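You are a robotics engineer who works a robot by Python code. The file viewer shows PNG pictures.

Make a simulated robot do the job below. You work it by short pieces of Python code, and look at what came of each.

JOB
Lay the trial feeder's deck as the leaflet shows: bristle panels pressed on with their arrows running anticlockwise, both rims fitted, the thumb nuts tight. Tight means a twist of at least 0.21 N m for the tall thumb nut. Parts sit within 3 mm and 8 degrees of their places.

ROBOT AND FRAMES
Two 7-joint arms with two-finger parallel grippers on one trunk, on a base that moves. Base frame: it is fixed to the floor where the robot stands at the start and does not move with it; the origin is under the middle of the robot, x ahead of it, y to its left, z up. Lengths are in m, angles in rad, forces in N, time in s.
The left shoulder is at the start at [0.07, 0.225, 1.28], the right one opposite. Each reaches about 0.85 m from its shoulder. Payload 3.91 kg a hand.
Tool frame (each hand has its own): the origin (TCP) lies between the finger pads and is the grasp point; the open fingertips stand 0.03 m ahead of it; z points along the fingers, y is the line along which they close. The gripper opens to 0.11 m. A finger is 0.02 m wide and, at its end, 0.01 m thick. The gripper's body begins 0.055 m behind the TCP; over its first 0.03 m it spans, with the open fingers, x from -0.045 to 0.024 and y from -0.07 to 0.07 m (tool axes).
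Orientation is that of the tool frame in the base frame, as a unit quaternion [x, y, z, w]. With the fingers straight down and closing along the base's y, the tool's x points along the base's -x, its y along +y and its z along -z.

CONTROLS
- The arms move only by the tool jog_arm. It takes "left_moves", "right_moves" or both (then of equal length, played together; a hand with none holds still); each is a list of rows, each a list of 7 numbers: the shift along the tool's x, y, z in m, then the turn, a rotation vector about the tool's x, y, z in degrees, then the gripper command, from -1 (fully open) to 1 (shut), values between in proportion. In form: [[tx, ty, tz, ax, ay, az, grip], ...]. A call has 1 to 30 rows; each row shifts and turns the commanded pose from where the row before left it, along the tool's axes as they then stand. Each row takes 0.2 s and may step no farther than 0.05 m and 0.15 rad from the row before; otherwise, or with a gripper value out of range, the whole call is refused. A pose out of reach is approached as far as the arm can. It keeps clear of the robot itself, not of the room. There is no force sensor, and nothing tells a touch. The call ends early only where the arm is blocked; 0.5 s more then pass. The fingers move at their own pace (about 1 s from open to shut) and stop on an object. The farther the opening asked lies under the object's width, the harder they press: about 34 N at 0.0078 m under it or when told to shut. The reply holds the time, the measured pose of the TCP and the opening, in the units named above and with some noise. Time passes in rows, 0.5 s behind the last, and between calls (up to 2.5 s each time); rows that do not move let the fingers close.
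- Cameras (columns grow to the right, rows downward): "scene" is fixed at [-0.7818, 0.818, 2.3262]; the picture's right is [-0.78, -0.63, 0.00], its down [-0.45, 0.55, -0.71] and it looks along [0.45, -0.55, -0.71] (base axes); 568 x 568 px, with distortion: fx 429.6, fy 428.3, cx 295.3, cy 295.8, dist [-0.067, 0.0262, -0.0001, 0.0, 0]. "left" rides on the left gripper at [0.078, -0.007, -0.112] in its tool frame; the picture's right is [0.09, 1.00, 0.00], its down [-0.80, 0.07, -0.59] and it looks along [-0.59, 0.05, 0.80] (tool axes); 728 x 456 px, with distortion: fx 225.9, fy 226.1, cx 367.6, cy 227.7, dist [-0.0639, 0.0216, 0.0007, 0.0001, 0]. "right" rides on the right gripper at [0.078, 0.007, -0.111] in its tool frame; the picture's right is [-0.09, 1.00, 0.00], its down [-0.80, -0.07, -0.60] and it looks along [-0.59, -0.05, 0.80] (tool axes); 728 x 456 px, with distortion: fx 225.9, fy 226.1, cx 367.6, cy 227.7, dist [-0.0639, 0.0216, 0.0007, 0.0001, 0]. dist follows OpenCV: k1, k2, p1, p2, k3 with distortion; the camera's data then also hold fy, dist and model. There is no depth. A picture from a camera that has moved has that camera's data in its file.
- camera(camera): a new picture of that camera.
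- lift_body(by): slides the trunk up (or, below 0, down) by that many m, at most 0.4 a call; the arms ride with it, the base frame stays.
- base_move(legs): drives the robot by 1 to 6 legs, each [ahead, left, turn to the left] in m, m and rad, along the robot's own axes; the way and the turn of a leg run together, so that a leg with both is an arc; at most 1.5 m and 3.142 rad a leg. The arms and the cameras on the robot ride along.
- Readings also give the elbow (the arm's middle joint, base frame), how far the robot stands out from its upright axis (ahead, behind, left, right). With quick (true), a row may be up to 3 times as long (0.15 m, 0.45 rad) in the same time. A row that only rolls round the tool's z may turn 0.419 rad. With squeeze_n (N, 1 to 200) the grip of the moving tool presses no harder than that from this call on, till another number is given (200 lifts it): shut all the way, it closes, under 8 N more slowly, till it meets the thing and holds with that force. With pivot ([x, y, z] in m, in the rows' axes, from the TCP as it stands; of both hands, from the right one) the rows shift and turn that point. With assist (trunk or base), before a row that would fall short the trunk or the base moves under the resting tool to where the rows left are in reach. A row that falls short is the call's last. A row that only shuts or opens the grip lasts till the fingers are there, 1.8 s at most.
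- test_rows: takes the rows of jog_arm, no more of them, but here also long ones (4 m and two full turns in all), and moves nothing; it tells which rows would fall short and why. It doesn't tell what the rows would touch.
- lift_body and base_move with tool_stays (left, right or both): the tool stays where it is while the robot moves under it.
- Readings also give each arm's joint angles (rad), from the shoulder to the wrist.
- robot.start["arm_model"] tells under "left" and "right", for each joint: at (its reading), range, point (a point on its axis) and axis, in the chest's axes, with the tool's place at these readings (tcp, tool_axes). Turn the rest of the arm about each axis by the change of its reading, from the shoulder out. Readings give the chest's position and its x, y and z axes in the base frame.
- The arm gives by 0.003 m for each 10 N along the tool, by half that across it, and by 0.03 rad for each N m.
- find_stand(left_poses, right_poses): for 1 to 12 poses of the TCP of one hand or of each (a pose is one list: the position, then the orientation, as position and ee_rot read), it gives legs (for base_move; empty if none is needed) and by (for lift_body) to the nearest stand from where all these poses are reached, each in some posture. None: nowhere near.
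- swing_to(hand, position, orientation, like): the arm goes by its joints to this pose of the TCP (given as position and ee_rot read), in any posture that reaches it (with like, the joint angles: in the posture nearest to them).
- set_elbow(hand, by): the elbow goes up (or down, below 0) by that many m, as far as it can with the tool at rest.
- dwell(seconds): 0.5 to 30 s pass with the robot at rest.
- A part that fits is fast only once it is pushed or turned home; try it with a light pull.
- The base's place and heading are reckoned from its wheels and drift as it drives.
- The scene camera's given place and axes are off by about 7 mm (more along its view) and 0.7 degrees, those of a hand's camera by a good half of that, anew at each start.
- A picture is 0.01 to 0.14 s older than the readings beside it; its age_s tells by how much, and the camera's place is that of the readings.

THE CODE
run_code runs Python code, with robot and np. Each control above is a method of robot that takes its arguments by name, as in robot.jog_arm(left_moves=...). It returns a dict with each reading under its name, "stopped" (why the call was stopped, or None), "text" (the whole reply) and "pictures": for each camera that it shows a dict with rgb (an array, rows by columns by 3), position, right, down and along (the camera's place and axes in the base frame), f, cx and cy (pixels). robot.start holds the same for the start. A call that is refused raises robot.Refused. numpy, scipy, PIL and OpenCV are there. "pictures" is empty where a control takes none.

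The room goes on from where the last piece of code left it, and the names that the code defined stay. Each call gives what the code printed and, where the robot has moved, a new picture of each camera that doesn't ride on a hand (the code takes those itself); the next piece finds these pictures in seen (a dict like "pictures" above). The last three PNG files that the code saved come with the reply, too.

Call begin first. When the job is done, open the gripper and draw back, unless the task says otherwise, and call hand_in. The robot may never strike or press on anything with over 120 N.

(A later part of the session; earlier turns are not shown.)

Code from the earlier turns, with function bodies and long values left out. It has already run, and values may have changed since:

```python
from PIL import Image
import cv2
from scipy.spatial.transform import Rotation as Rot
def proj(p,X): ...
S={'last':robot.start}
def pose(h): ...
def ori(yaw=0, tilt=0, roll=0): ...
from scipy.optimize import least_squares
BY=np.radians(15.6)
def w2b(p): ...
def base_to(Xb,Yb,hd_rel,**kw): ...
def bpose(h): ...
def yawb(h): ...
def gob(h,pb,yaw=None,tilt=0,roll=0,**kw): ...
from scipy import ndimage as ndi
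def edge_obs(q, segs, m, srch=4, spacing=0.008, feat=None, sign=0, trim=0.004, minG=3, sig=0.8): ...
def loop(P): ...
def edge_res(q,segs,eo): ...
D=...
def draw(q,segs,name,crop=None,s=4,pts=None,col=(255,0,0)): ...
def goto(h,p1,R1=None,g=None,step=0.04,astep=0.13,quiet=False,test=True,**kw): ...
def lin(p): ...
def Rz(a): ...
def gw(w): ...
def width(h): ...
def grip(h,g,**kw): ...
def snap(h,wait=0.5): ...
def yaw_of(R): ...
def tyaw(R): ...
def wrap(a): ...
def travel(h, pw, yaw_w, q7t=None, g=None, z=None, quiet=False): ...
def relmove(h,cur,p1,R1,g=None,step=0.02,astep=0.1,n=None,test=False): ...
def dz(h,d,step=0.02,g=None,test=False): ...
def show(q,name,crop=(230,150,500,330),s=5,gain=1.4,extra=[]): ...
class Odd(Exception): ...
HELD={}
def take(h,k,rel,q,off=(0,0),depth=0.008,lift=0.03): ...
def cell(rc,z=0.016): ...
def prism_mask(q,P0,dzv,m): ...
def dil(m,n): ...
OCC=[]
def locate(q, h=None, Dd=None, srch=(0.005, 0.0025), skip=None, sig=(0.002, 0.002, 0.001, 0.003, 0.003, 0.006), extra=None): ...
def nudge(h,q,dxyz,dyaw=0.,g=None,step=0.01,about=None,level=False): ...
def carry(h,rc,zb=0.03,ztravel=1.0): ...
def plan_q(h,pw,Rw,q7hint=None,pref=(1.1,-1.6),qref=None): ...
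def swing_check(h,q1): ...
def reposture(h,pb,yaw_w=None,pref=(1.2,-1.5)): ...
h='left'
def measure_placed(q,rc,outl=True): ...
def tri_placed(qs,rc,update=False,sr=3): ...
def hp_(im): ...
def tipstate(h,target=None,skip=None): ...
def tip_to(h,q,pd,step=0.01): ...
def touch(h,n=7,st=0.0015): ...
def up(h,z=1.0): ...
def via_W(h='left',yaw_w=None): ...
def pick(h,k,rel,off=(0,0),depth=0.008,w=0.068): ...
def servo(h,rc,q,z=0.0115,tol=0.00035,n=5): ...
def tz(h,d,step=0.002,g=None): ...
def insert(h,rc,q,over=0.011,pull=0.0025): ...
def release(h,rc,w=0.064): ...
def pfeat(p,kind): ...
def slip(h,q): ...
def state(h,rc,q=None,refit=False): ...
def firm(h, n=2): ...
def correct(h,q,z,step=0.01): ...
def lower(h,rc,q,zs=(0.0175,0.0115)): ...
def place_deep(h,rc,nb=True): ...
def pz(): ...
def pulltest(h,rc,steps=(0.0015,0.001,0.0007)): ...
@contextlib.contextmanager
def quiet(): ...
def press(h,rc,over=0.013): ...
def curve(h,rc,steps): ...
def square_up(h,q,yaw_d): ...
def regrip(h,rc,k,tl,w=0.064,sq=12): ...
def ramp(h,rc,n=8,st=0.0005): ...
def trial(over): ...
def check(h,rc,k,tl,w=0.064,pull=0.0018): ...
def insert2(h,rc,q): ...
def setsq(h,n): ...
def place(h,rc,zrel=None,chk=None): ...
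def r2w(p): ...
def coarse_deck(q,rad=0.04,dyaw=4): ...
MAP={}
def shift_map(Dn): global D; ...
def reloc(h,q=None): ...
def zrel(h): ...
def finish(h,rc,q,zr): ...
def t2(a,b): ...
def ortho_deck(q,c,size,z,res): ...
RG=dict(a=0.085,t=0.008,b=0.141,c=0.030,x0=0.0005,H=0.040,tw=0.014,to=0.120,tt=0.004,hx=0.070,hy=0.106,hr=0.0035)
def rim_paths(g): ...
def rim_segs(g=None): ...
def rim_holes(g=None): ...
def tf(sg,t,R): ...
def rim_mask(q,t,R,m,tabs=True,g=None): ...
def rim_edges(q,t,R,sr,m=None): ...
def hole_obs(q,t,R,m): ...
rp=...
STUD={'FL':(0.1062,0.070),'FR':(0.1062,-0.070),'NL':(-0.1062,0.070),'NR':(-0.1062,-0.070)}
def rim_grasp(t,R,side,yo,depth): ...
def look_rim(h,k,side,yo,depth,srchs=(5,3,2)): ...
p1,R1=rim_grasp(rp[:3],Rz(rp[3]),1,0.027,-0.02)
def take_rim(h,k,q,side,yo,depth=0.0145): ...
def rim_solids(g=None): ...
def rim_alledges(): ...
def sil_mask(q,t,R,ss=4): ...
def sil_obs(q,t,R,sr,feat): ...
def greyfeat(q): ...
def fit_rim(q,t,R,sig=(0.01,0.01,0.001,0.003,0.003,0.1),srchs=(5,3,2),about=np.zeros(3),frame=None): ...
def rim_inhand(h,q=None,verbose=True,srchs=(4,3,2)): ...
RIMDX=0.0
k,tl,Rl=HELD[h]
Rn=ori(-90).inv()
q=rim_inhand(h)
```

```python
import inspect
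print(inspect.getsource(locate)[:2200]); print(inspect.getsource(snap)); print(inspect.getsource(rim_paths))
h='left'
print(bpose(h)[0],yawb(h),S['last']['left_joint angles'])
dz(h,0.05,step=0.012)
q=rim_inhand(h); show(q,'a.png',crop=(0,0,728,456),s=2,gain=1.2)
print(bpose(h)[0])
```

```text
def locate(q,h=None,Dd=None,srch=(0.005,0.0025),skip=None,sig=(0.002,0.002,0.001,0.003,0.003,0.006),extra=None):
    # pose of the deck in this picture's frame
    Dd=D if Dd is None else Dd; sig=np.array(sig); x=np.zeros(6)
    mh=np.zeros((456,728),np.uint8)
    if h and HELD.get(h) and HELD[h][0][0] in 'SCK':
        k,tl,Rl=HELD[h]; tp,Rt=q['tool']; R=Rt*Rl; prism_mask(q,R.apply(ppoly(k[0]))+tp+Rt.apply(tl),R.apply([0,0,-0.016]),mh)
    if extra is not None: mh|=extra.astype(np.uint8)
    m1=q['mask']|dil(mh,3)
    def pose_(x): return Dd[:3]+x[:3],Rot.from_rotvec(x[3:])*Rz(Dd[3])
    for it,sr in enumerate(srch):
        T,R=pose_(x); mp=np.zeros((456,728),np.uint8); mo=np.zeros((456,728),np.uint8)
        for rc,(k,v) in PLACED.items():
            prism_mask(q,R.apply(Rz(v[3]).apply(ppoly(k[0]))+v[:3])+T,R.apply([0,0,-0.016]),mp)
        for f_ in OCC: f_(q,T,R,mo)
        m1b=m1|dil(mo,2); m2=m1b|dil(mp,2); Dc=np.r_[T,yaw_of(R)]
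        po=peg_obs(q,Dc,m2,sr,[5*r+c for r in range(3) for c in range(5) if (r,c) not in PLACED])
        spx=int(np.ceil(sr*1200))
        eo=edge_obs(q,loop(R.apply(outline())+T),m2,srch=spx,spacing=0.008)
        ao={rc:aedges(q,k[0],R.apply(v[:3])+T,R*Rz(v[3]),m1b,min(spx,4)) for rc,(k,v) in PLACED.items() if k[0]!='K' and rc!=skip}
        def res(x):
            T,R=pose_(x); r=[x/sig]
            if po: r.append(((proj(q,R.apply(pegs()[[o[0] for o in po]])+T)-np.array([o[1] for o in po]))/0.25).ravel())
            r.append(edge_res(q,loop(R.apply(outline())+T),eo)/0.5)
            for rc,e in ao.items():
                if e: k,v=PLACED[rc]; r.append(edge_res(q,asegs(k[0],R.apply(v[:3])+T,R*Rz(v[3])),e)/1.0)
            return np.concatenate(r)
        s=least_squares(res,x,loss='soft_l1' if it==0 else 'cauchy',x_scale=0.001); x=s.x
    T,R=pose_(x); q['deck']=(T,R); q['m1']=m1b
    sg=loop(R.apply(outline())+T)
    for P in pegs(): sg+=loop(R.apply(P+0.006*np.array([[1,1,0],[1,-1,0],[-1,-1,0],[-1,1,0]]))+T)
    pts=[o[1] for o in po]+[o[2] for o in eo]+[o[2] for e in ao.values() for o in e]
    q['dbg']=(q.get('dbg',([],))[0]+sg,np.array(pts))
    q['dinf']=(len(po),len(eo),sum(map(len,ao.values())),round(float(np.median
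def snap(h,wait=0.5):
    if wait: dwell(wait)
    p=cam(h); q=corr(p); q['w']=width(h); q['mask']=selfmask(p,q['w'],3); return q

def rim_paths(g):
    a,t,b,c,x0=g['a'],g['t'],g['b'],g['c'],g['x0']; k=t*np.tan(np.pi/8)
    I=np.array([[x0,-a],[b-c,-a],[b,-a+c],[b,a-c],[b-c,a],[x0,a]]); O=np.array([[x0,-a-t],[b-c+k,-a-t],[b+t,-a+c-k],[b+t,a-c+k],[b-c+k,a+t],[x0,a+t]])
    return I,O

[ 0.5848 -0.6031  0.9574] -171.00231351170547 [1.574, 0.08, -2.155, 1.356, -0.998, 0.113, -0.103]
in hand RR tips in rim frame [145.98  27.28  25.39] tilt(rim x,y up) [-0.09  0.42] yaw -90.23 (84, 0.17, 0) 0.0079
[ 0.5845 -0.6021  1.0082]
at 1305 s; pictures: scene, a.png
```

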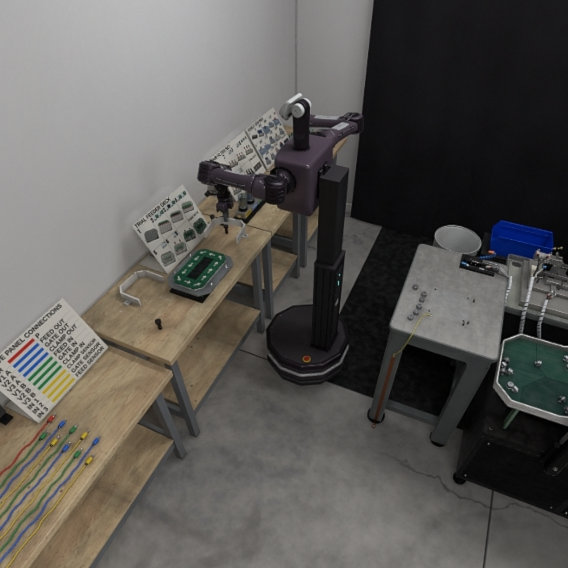

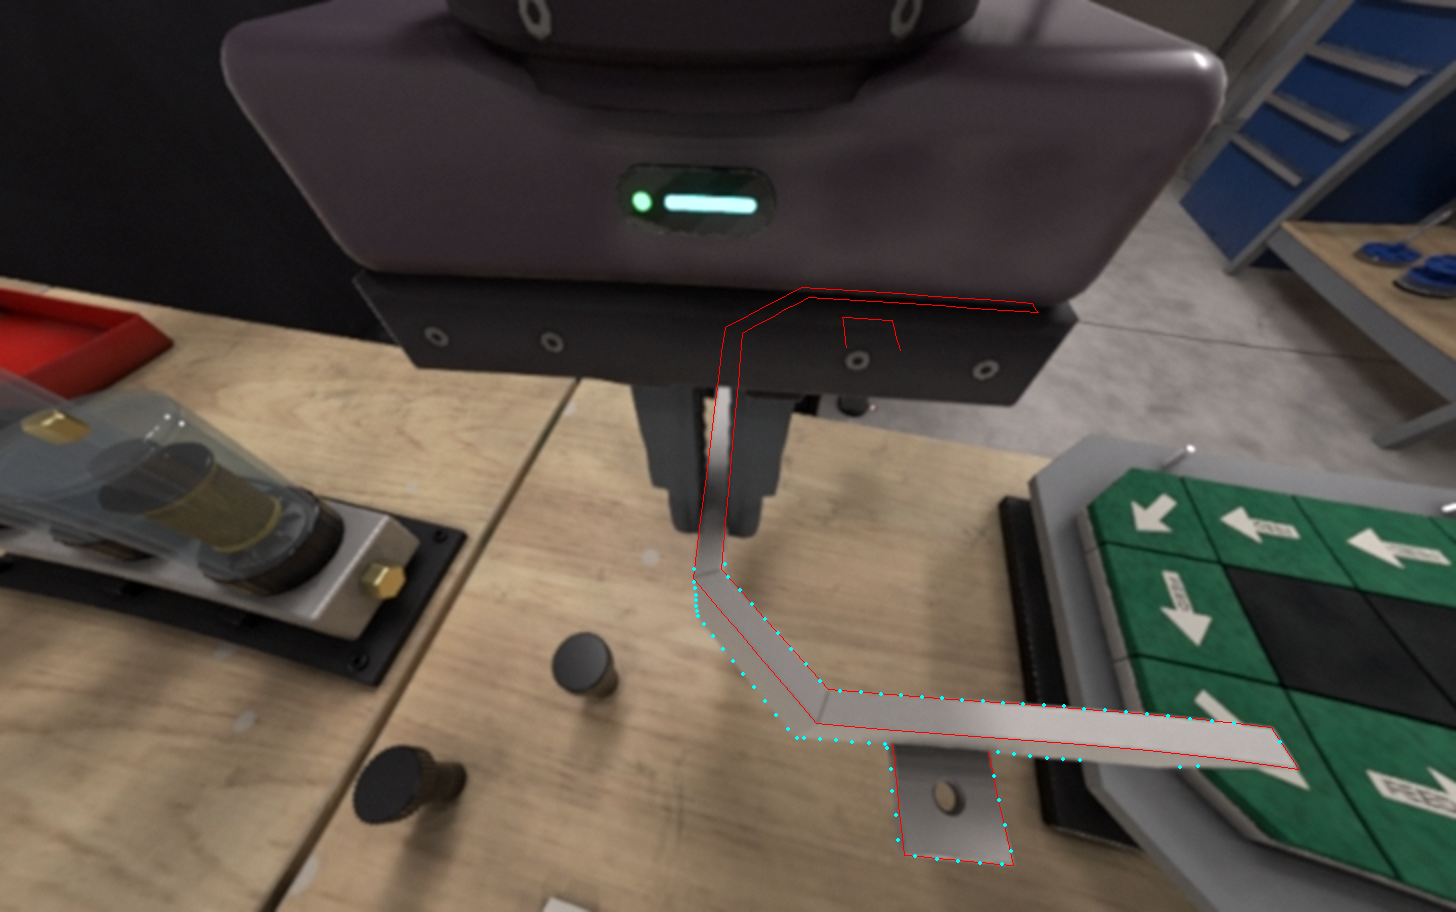

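```python
def rim_target(h,T,R,yawr,z,dxy=(0,0)):
    k,tl,Rl=HELD[h]; Rr=R*Rz(np.radians(yawr)); tr=T+R.apply([dxy[0],dxy[1],z]); Rt=Rr*Rl.inv(); return tr-Rt.apply(tl),Rt
def rim_state(h,yawr,srch=(0.004,0.0025),sig=(0.003,0.003,0.001,0.003,0.003,0.008),q=None):
    q=q or snap(h); k,tl,Rl=HELD[h]; tp,Rt=q['tool']; t,Rr=tp+Rt.apply(tl),Rt*Rl
    m=rim_mask(q,t,Rr,np.zeros((456,728),np.uint8)); q['dbg']=(tf(rim_segs(),t,Rr),np.zeros((0,2)))
    T,R=locate(q,None,srch=srch,sig=sig,extra=m); q['rim']=(t,Rr)
    e=R.inv().apply(t-T); Re=R.inv()*Rr*Rz(-np.radians(yawr)); q['rerr']=(e,Re.as_rotvec())
    H=R.inv().apply(Rr.apply(rim_holes()*[1,1,0])+t-T)
    print('rim in deck',np.round(e*1e3,2),np.round(np.degrees(Re.as_rotvec()),2),'holes',np.round(H*1e3,1).tolist(),q['dinf'][:4],'z %.4f'%pose(h)[0][2],pz()[0]); return q
p1,R1=rim_target(h,D[:3],Rz(D[3]),-90,0.056)
print(w2b(p1))
travel(h,p1,tyaw(R1))
q=rim_state(h,-90,srch=(0.006,0.004,0.0025)); print(q['dinf']); show(q,'a.png',crop=(0,0,728,456),s=2,gain=1.2)
```

```text
[ 0.5766 -0.4172  1.0083]
left at [ 0.5755 -0.4215  1.01  ] yaw -178.7 err [-1.2 -4.3  1.7] q [ 1.78  0.64 -2.22  1.73 -1.04  0.08 -0.48] t 1306.4
rim in deck [-1.18 -0.4  58.31] [ 0.18 -0.47  0.3 ] holes [[-107.0, -70.9, 57.2], [105.4, -69.8, 59.0]] (0, 30, 339, 0.17) z 1.0104 [0.0056 0.0048]
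(0, 30, 339, 0.17, array([ 0.1, -0.7,  0.9]), array([-0.04, -0.01,  0.  ]))
at 1307 s; pictures: scene, a.png
```

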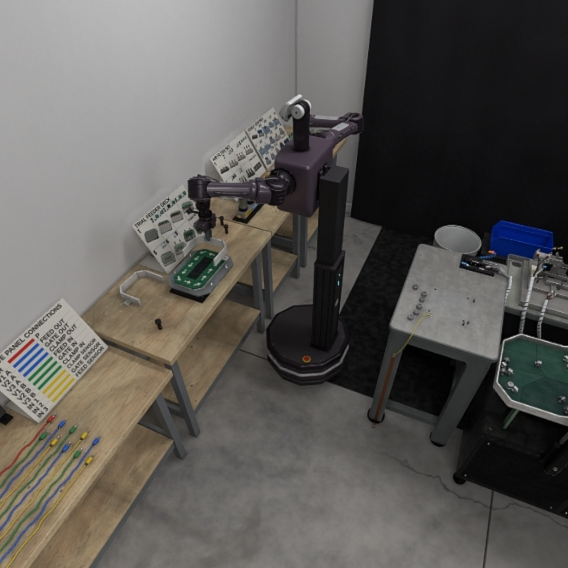

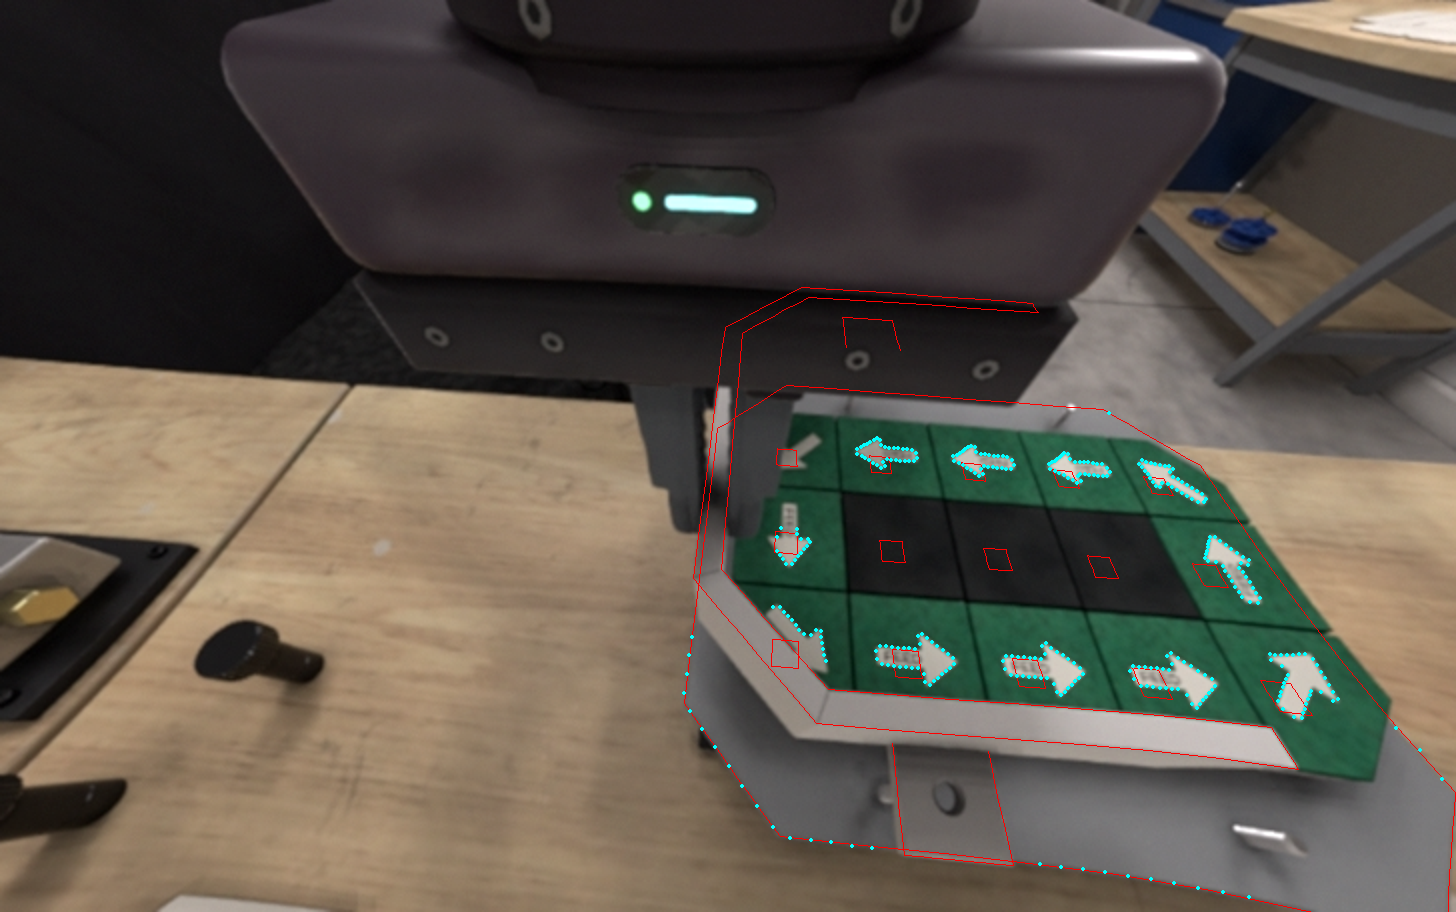

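```python
def rim_to(h,q,yawr,z,dxy=(0,0),step=0.008):
    p1,R1=rim_target(h,*q['deck'],yawr,z,dxy); return relmove(h,q['tool'],p1,R1,step=step)
def stud_segs(q):
    T,R=q['deck']; sg=[]
    for s_ in STUD.values():
        a=np.linspace(0,2*np.pi,9)[:-1]
        for z in (0,0.0185): sg+=loop(R.apply(np.c_[s_[0]+0.003*np.cos(a),s_[1]+0.003*np.sin(a),0*a+z])+T)
    return sg
rim_to(h,q,-90,0.032); q=rim_state(h,-90)
rim_to(h,q,-90,0.024); q=rim_state(h,-90)
show(q,'a.png',crop=(0,0,728,456),s=2,gain=1.2,extra=stud_segs(q))
draw(q,[],'b.png',crop=(420,350,540,450),s=9)
draw(q,stud_segs(q),'c.png',crop=(420,350,540,450),s=9)
```

```text
rim in deck [ 2.    0.47 30.86] [ 0.26  0.22 -0.23] holes [[-104.5, -69.1, 31.0], [107.9, -70.0, 30.1]] (0, 22, 292, 0.17) z 0.9827 [0.006  0.0045]
rim in deck [-0.22  0.46 24.17] [ 0.04  0.17 -0.22] holes [[-106.7, -69.1, 24.4], [105.7, -69.9, 23.8]] (0, 24, 278, 0.19) z 0.9761 [0.006  0.0045]
at 1310 s; pictures: scene, a.png, b.png, c.png
```

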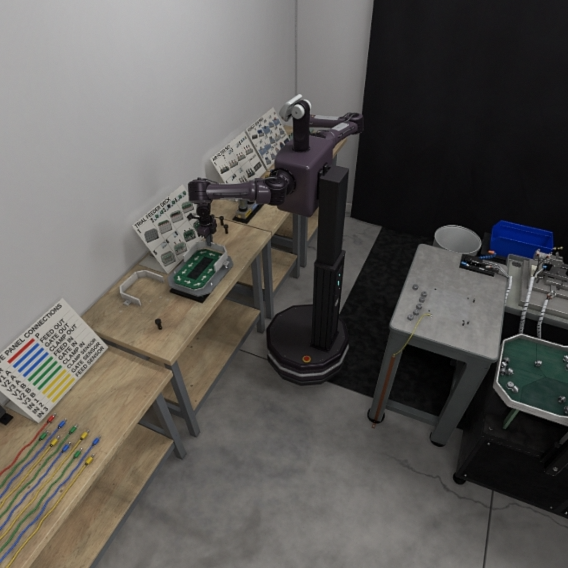

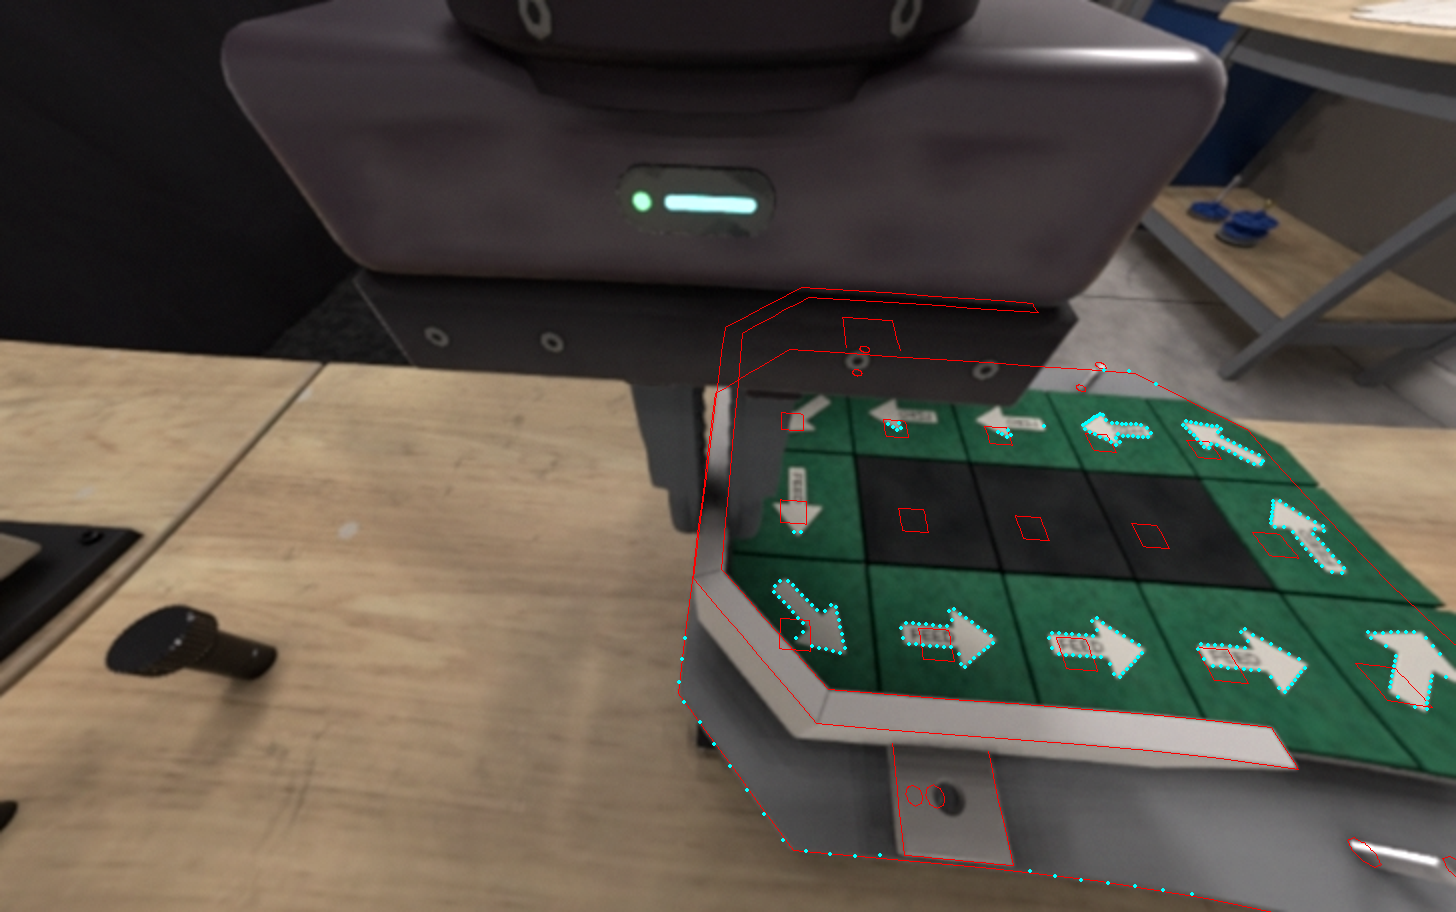

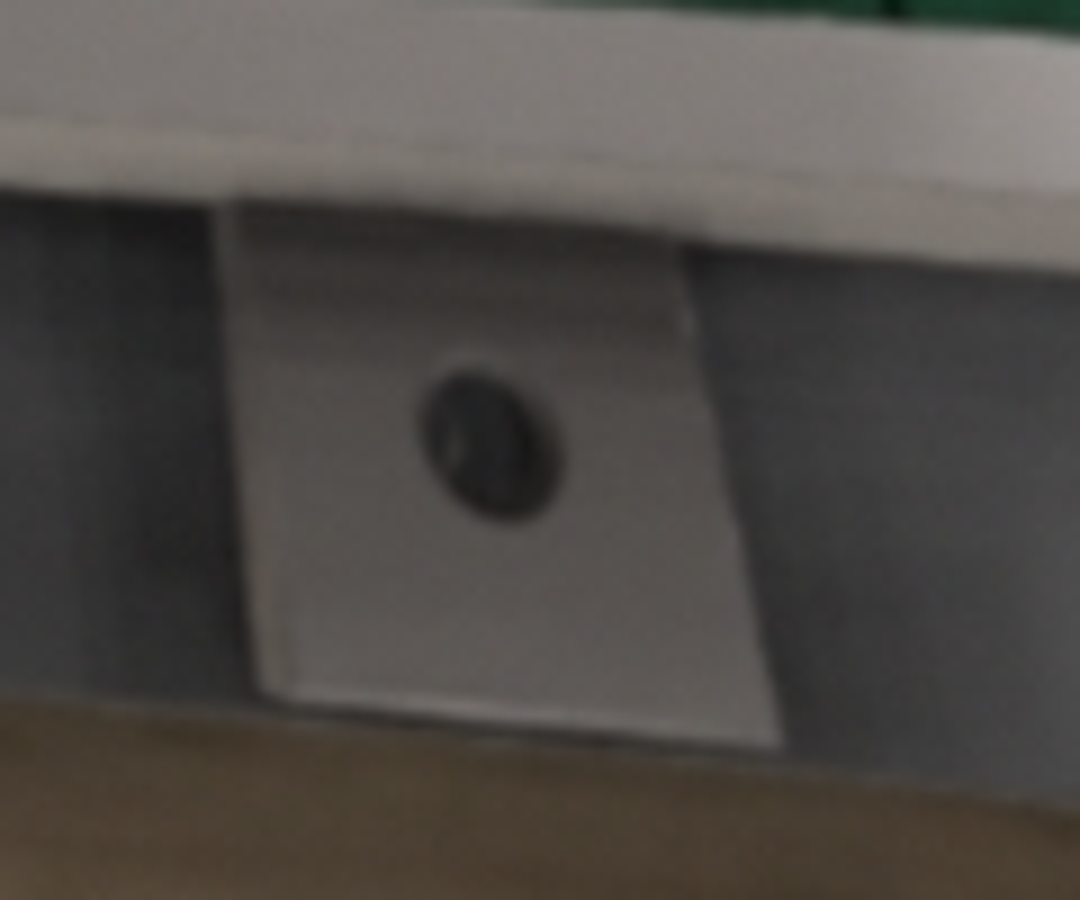

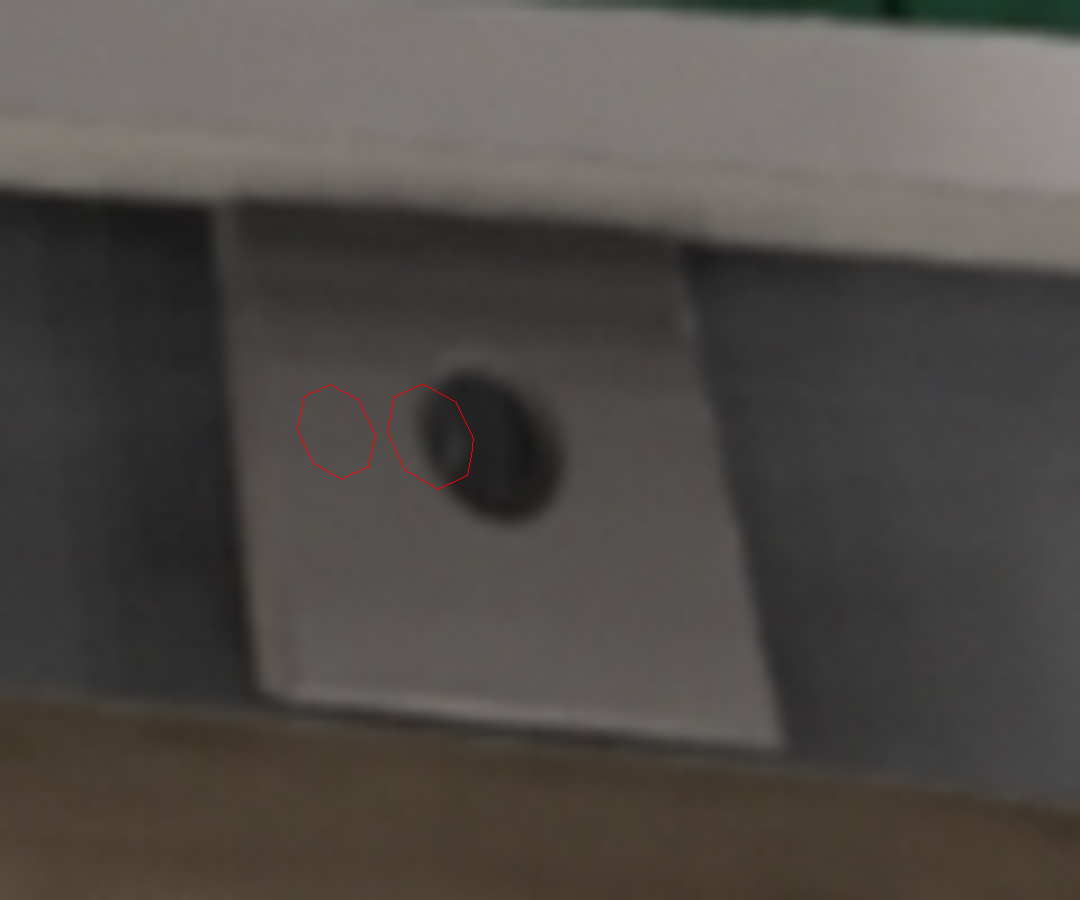

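```python
rim_to(h,q,-90,0.0205,step=0.002); q=rim_state(h,-90)
e,r=q['rerr']
ims=[draw(q,stud_segs(q),None,crop=(420,350,540,450),s=5)]
rim_to(h,q,-90,0.0165,step=0.002); q=rim_state(h,-90)
ims.append(draw(q,stud_segs(q),None,crop=(420,350,540,450),s=5))
Image.fromarray(np.hstack(ims)).save('a.png')
```

```text
rim in deck [-0.97 -0.34 19.06] [-0.3  -0.25  0.33] holes [[-106.8, -71.0, 18.9], [105.6, -69.7, 19.9]] (0, 23, 256, 0.18) z 0.9732 [0.0061 0.0045]
rim in deck [ 1.24  0.55 17.5 ] [ 0.01  0.05 -0.17] holes [[-105.2, -69.1, 17.6], [107.2, -69.8, 17.4]] (0, 24, 256, 0.16) z 0.9691 [0.006  0.0045]
at 1312 s; pictures: scene, a.png
```

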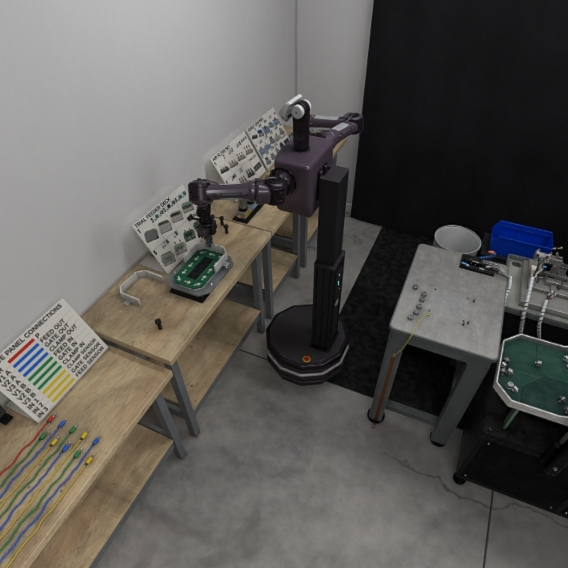

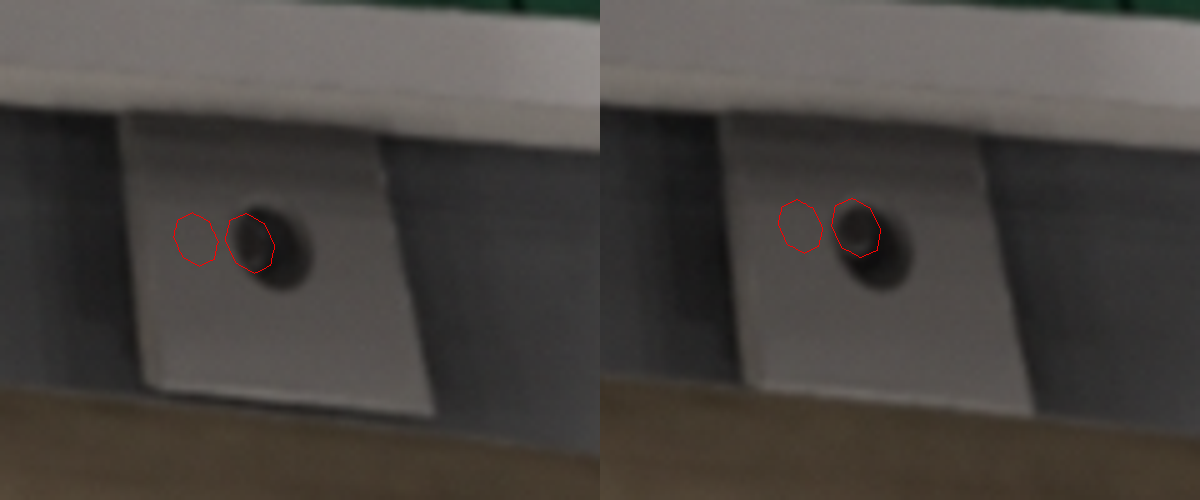

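```python
def rim_step(h,q,dzz,gain=0.5,rg=0.5,step=0.002):
    e,r=q['rerr']; T,R=q['deck']; tp,Rt=q['tool']; c=q['rim'][0]+R.apply([0,0.07*np.sign(R.inv().apply(tp-T)[1]),0])
    # error at the midpoint of the holes
    Hm=R.inv().apply(q['rim'][1].apply([RG['hx'],0,0])+q['rim'][0]-T); eh=Hm[:2]-[0,0.07*np.sign(Hm[1])]
    Rc=Rot.from_rotvec(R.apply(-rg*r)); d=R.apply([-gain*eh[0],-gain*eh[1],dzz])
    return relmove(h,(tp,Rt),c+Rc.apply(tp-c)+d,Rc*Rt,step=step)
ims=[]
for i in range(2):
    rim_step(h,q,-0.0035); q=rim_state(h,-90); ims.append(draw(q,stud_segs(q),None,crop=(420,350,540,450),s=5))
Image.fromarray(np.hstack(ims)).save('a.png')
```

```text
rim in deck [ 0.6   0.39 13.9 ] [-0.02  0.05 -0.16] holes [[-105.8, -69.3, 14.0], [106.6, -69.9, 13.8]] (0, 23, 253, 0.17) z 0.9664 [0.006  0.0044]
rim in deck [ 0.27 -0.08  9.93] [-0.05  0.02 -0.17] holes [[-106.1, -69.8, 10.0], [106.3, -70.4, 9.9]] (0, 22, 242, 0.17) z 0.9613 [0.006  0.0045]
at 1315 s; pictures: scene, a.png
```

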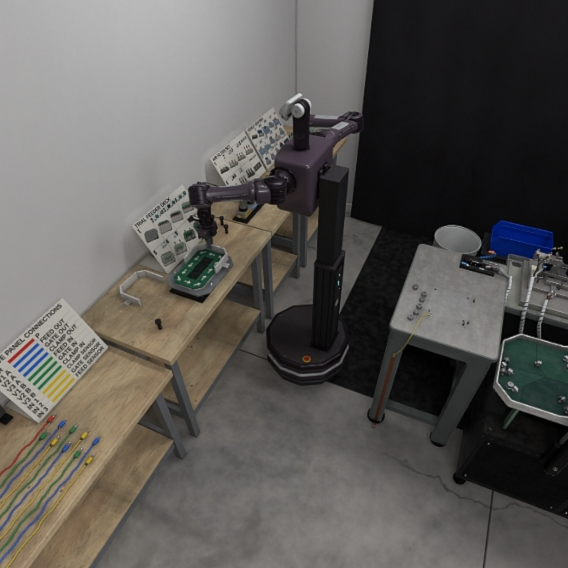

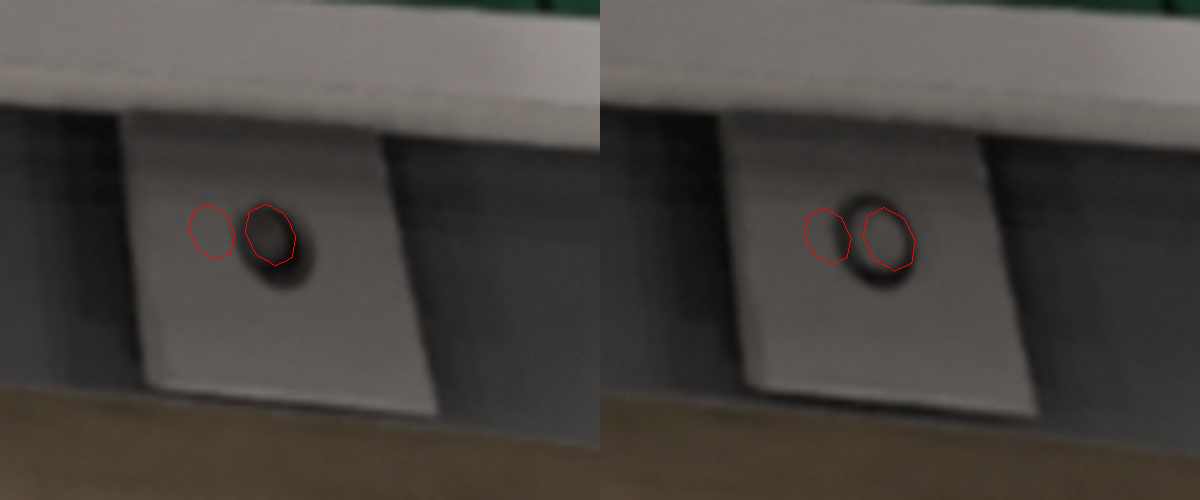

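```python
ims=[]
for d_ in (-0.005,-0.004,-0.002):
    rim_step(h,q,d_); q=rim_state(h,-90); ims.append(draw(q,[],None,crop=(420,350,540,450),s=4))
Image.fromarray(np.hstack(ims)).save('a.png')
show(q,'b.png',crop=(0,0,728,456),s=2,gain=1.2)
```

```text
rim in deck [-0.31 -0.09  5.18] [ 0.03 -0.03  0.  ] holes [[-106.5, -70.1, 5.1], [105.9, -70.1, 5.2]] (0, 20, 238, 0.19) z 0.9569 [0.006  0.0047]
rim in deck [-0.19 -0.3   1.73] [0.14 0.2  0.06] holes [[-106.3, -70.4, 1.9], [106.1, -70.2, 1.2]] (0, 21, 238, 0.19) z 0.9517 [0.0059 0.0048]
rim in deck [-0.46 -0.16 -0.17] [0.06 0.02 0.12] holes [[-106.5, -70.4, -0.2], [105.9, -69.9, -0.3]] (0, 23, 238, 0.2) z 0.9522 [0.006  0.0046]
at 1318 s; pictures: scene, a.png, b.png
```

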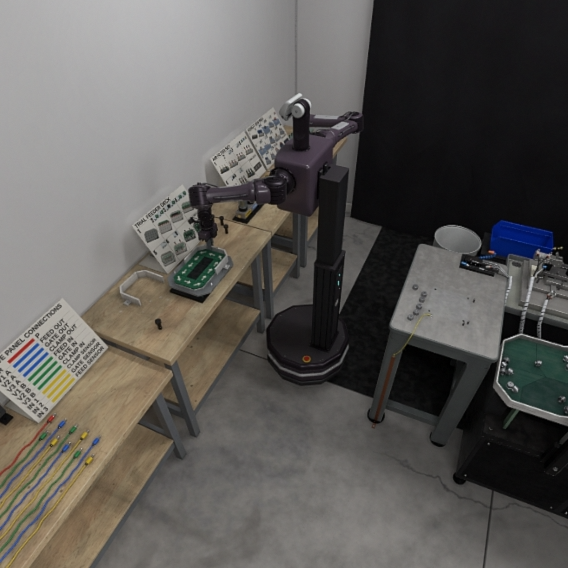

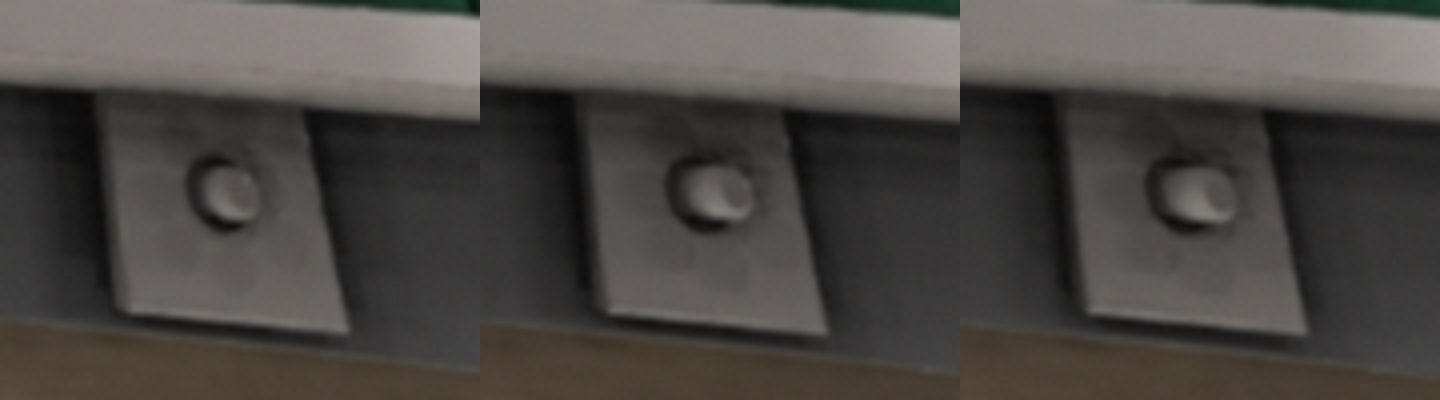

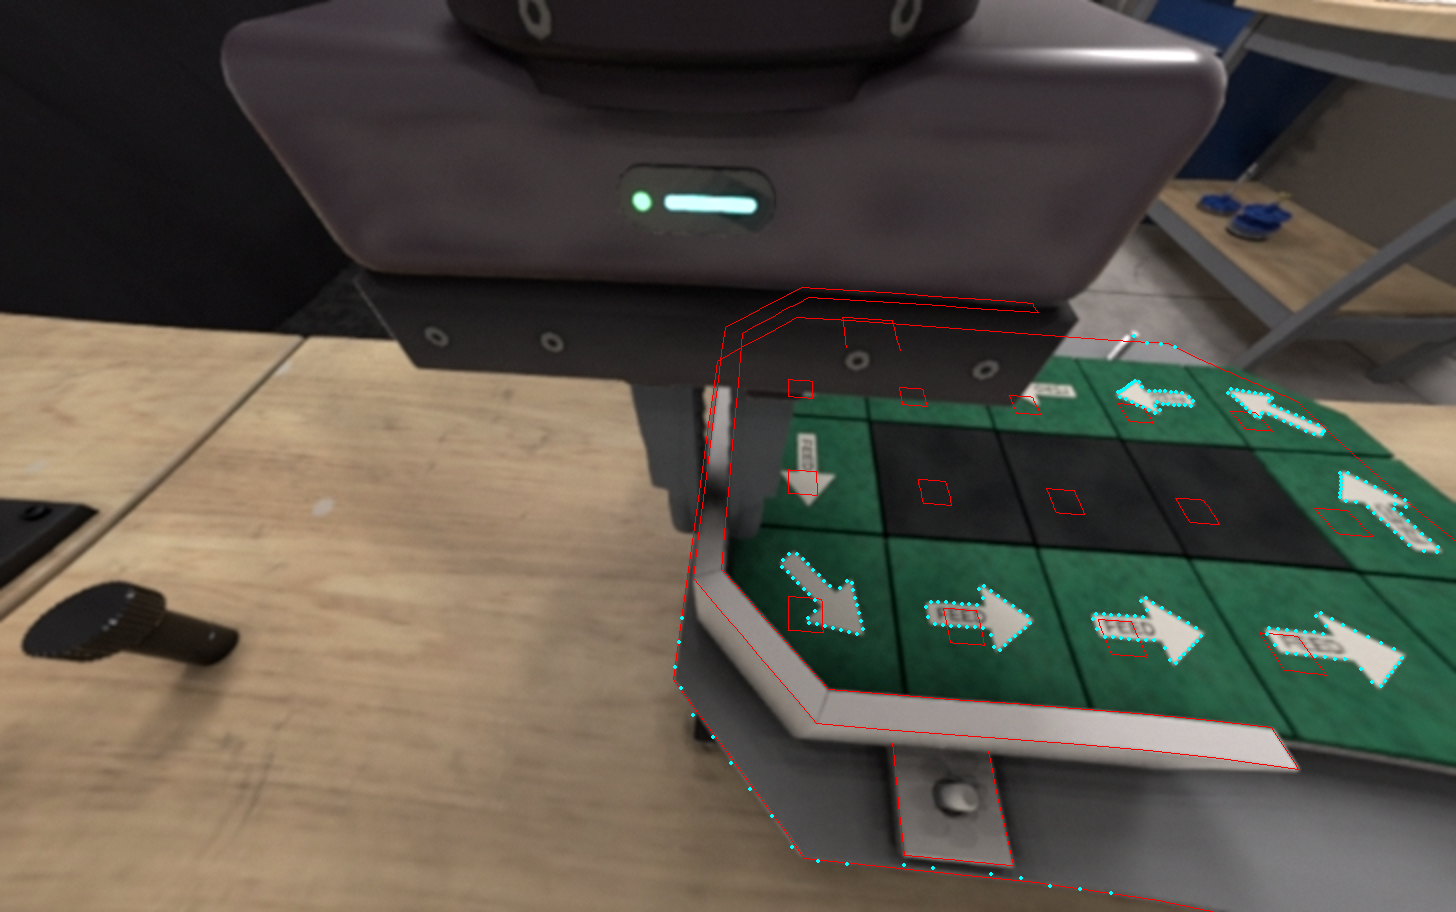

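```python
tz(h,0.002); q=rim_state(h,-90)
tz(h,-0.0005)
print(grip(h,gw(0.028))); HELD[h]=None
q=snap(h); ims=[draw(q,[],None,crop=(320,230,680,450),s=3)]
dz(h,0.03,step=0.008); dz(h,0.04,step=0.02)
RIMS={'RR':(np.zeros(3),-90.)}
def occ_rims(q,T,R,m):
    for t,y in RIMS.values(): rim_mask(q,R.apply(t)+T,R*Rz(np.radians(y)),m)
OCC.append(occ_rims)
gob(h,[0.58,-0.36,1.04],180)
q=snap(h); T,R=locate(q); print(q['dinf'])
show(q,'a.png',crop=(250,150,700,456),s=3,gain=1.2,extra=tf(rim_segs(),T,R*Rz(-np.pi/2)))
Image.fromarray(ims[0]).save('b.png')
```

```text
rim in deck [-0.29 -0.06 -0.21] [ 0.3  -0.06  0.15] holes [[-106.3, -70.3, -0.7], [106.1, -69.8, -0.5]] (0, 23, 238, 0.2) z 0.9518 [0.0052 0.0043]
0.0285
left at [ 0.58   -0.3602  1.0397] yaw -180.0 err [-0.  -0.2 -0.3] q [ 1.82  0.82 -2.17  1.75 -1.13  0.08 -0.67] w 0.0285 t 1323.8
(0, 43, 306, 0.15, array([ 1.3, -1.1,  0.6]), array([-0.04, -0.1 ,  0.07]))
at 1324 s; pictures: scene, a.png, b.png
```

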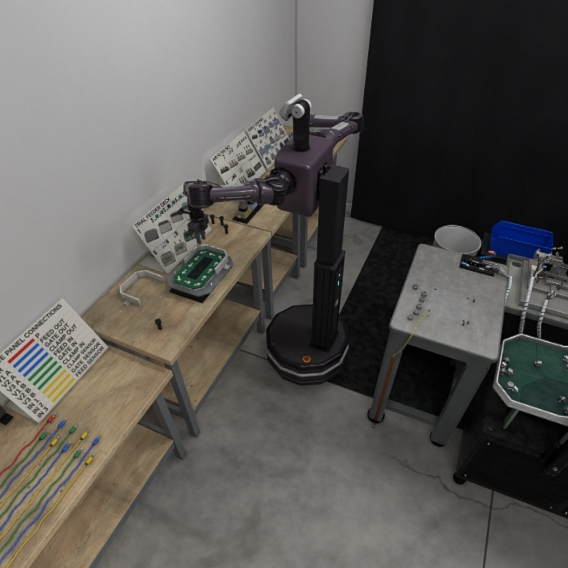

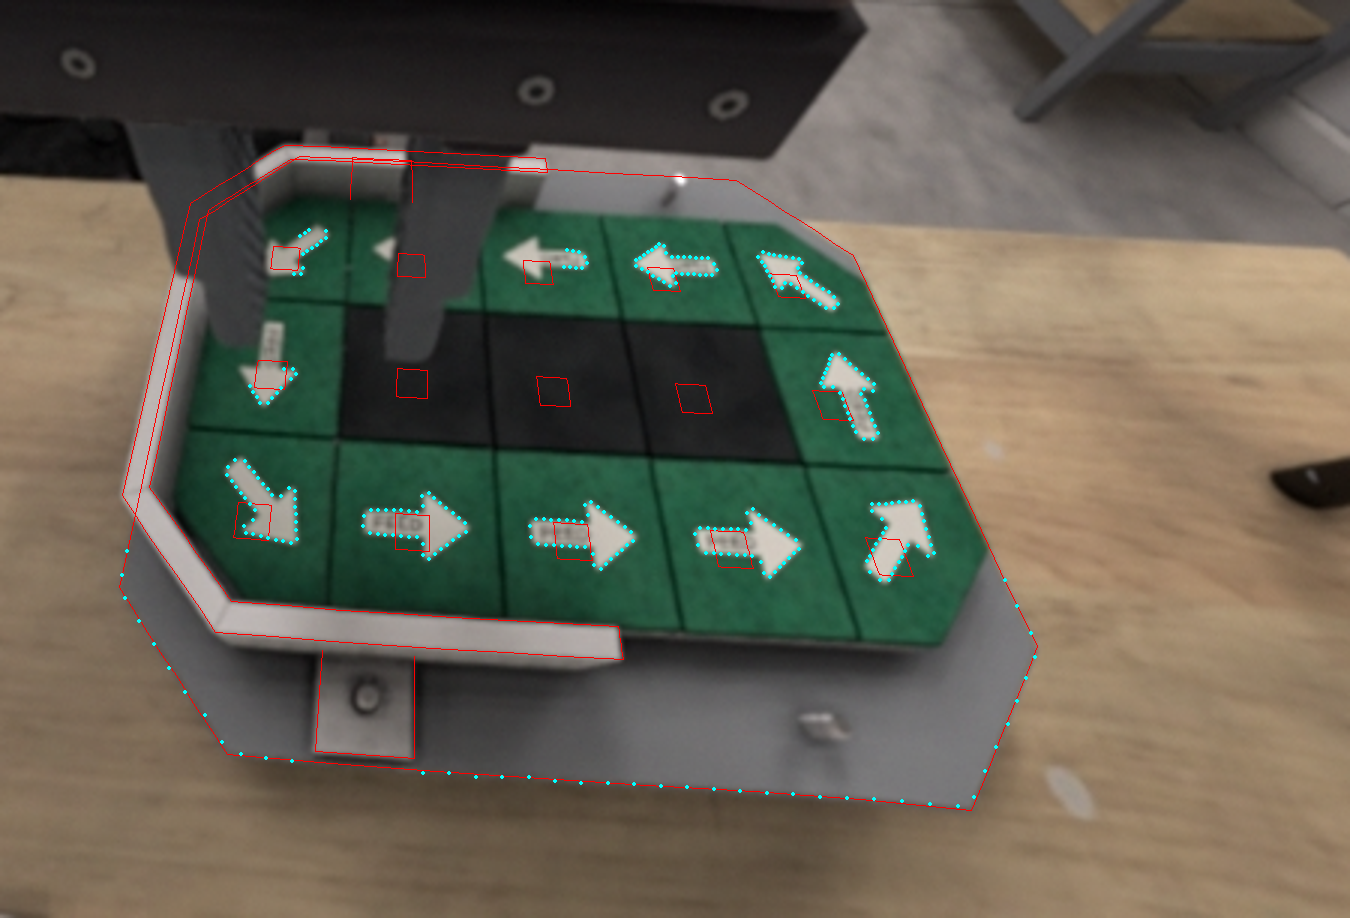

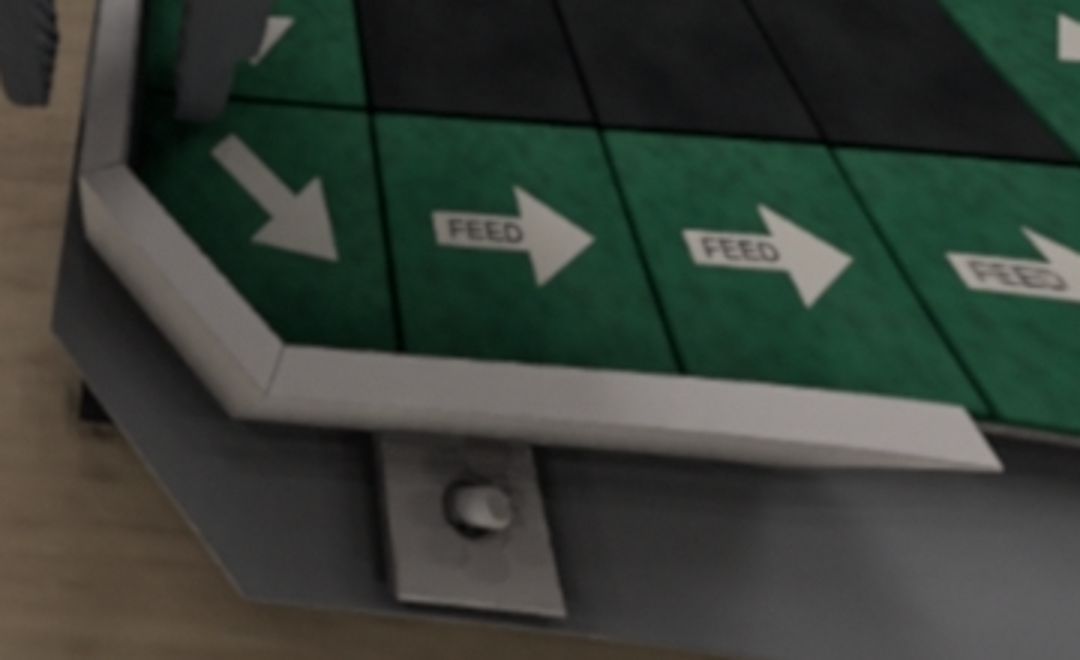

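```python
print({k:w2b(v[:3]) for k,v in MAP.items() if k[0] in 'NR'})
print([ (j['range']) for j in robot.start['arm_model']['left']['joints']] if 'joints' in robot.start['arm_model']['left'] else robot.start['arm_model']['left'])
```

```text
{'N1': array([0.5353, 0.0893, 0.8892]), 'N2': array([ 0.6332, -0.6545,  0.8885]), 'N3': array([ 0.701 , -0.7142,  0.8885]), 'N4': array([ 0.7583, -0.7059,  0.8885]), 'RR': array([ 0.5353, -0.4619,  0.839 ])}
{'at': [2.34153, 0.56776, -2.22582, 1.4769, -1.46224, 0.63844, 2.30122], 'range': [[-1.15192, 2.96706], [-0.40143, 2.56563], [-2.56563, 2.56563], [0.03491, 2.51327], [-1.46608, 1.46608], [-2.00713, 2.00713], [-3.00197, 3.00197]], 'point': [[0.0645, 0.1548, 0.0005], [0.0645, 0.2248, 0.0005], [0.1187, 0.2732, 0.0536], [0.2598, 0.3727, 0.1748], [0.4939, 0.2093, 0.1637], [0.5242, 0.2426, 0.1037], [0.5247, 0.2426, 0.0487]], 'axis': [[0.0, -1.0, -0.0002], [-0.6997, -0.0001, 0.7144], [-0.6023, -0.5377, -0.59], [0.3209, 0.5137, -0.7957], [-0.5311, -0.598, -0.6003], [-0.7448, 0.6673, -0.0057], [-0.0078, -0.0002, 1.0]], 'slides': [False, False, False, False, False, False, False], 'tcp': [0.5257, 0.2427, -0.0863], 'tool_axes': [[-1.0, 0.0001, -0.0078], [0.0001, 1.0, 0.0002], [0.0078, 0.0002, -1.0]]}
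at 1324 s; pictures: none, as the robot has not moved
```

```python
gob(h,[0.56,-0.38,1.05],180)
base_to(0.125,-0.13,-45)
print(bpose(h)[0],yawb(h))
gob(h,[0.58,-0.25,1.03],180)
q=reloc(h); show(q,'a.png',crop=(0,0,728,456),s=2,gain=1.2)
```

```text
left at [ 0.5598 -0.3796  1.05  ] yaw -180.0 err [-0.2  0.4  0. ] q [ 1.83  0.83 -2.14  1.85 -1.16  0.06 -0.59] w 0.0285 t 1325.0
base [ 0.1279 -0.1294] -45.164622228750474 None
[ 0.62  -0.284  1.049] 135.076159677161
left at [ 0.581  -0.2486  1.0314] yaw 179.8 err [1.  1.4 1.4] q [ 1.74  0.94 -2.1   2.   -1.17 -0.07  0.23] w 0.0285 t 1332.8
(0, 54, 277, 0.16, array([ 0.1,  0.4, -0.9]), array([-0.13, -0.05,  0.23]))
deck [ 0.5457 -0.2666  0.8969] 1.59 shift [0.  5.3 0. ] 0.23
at 1333 s; pictures: scene, a.png
```

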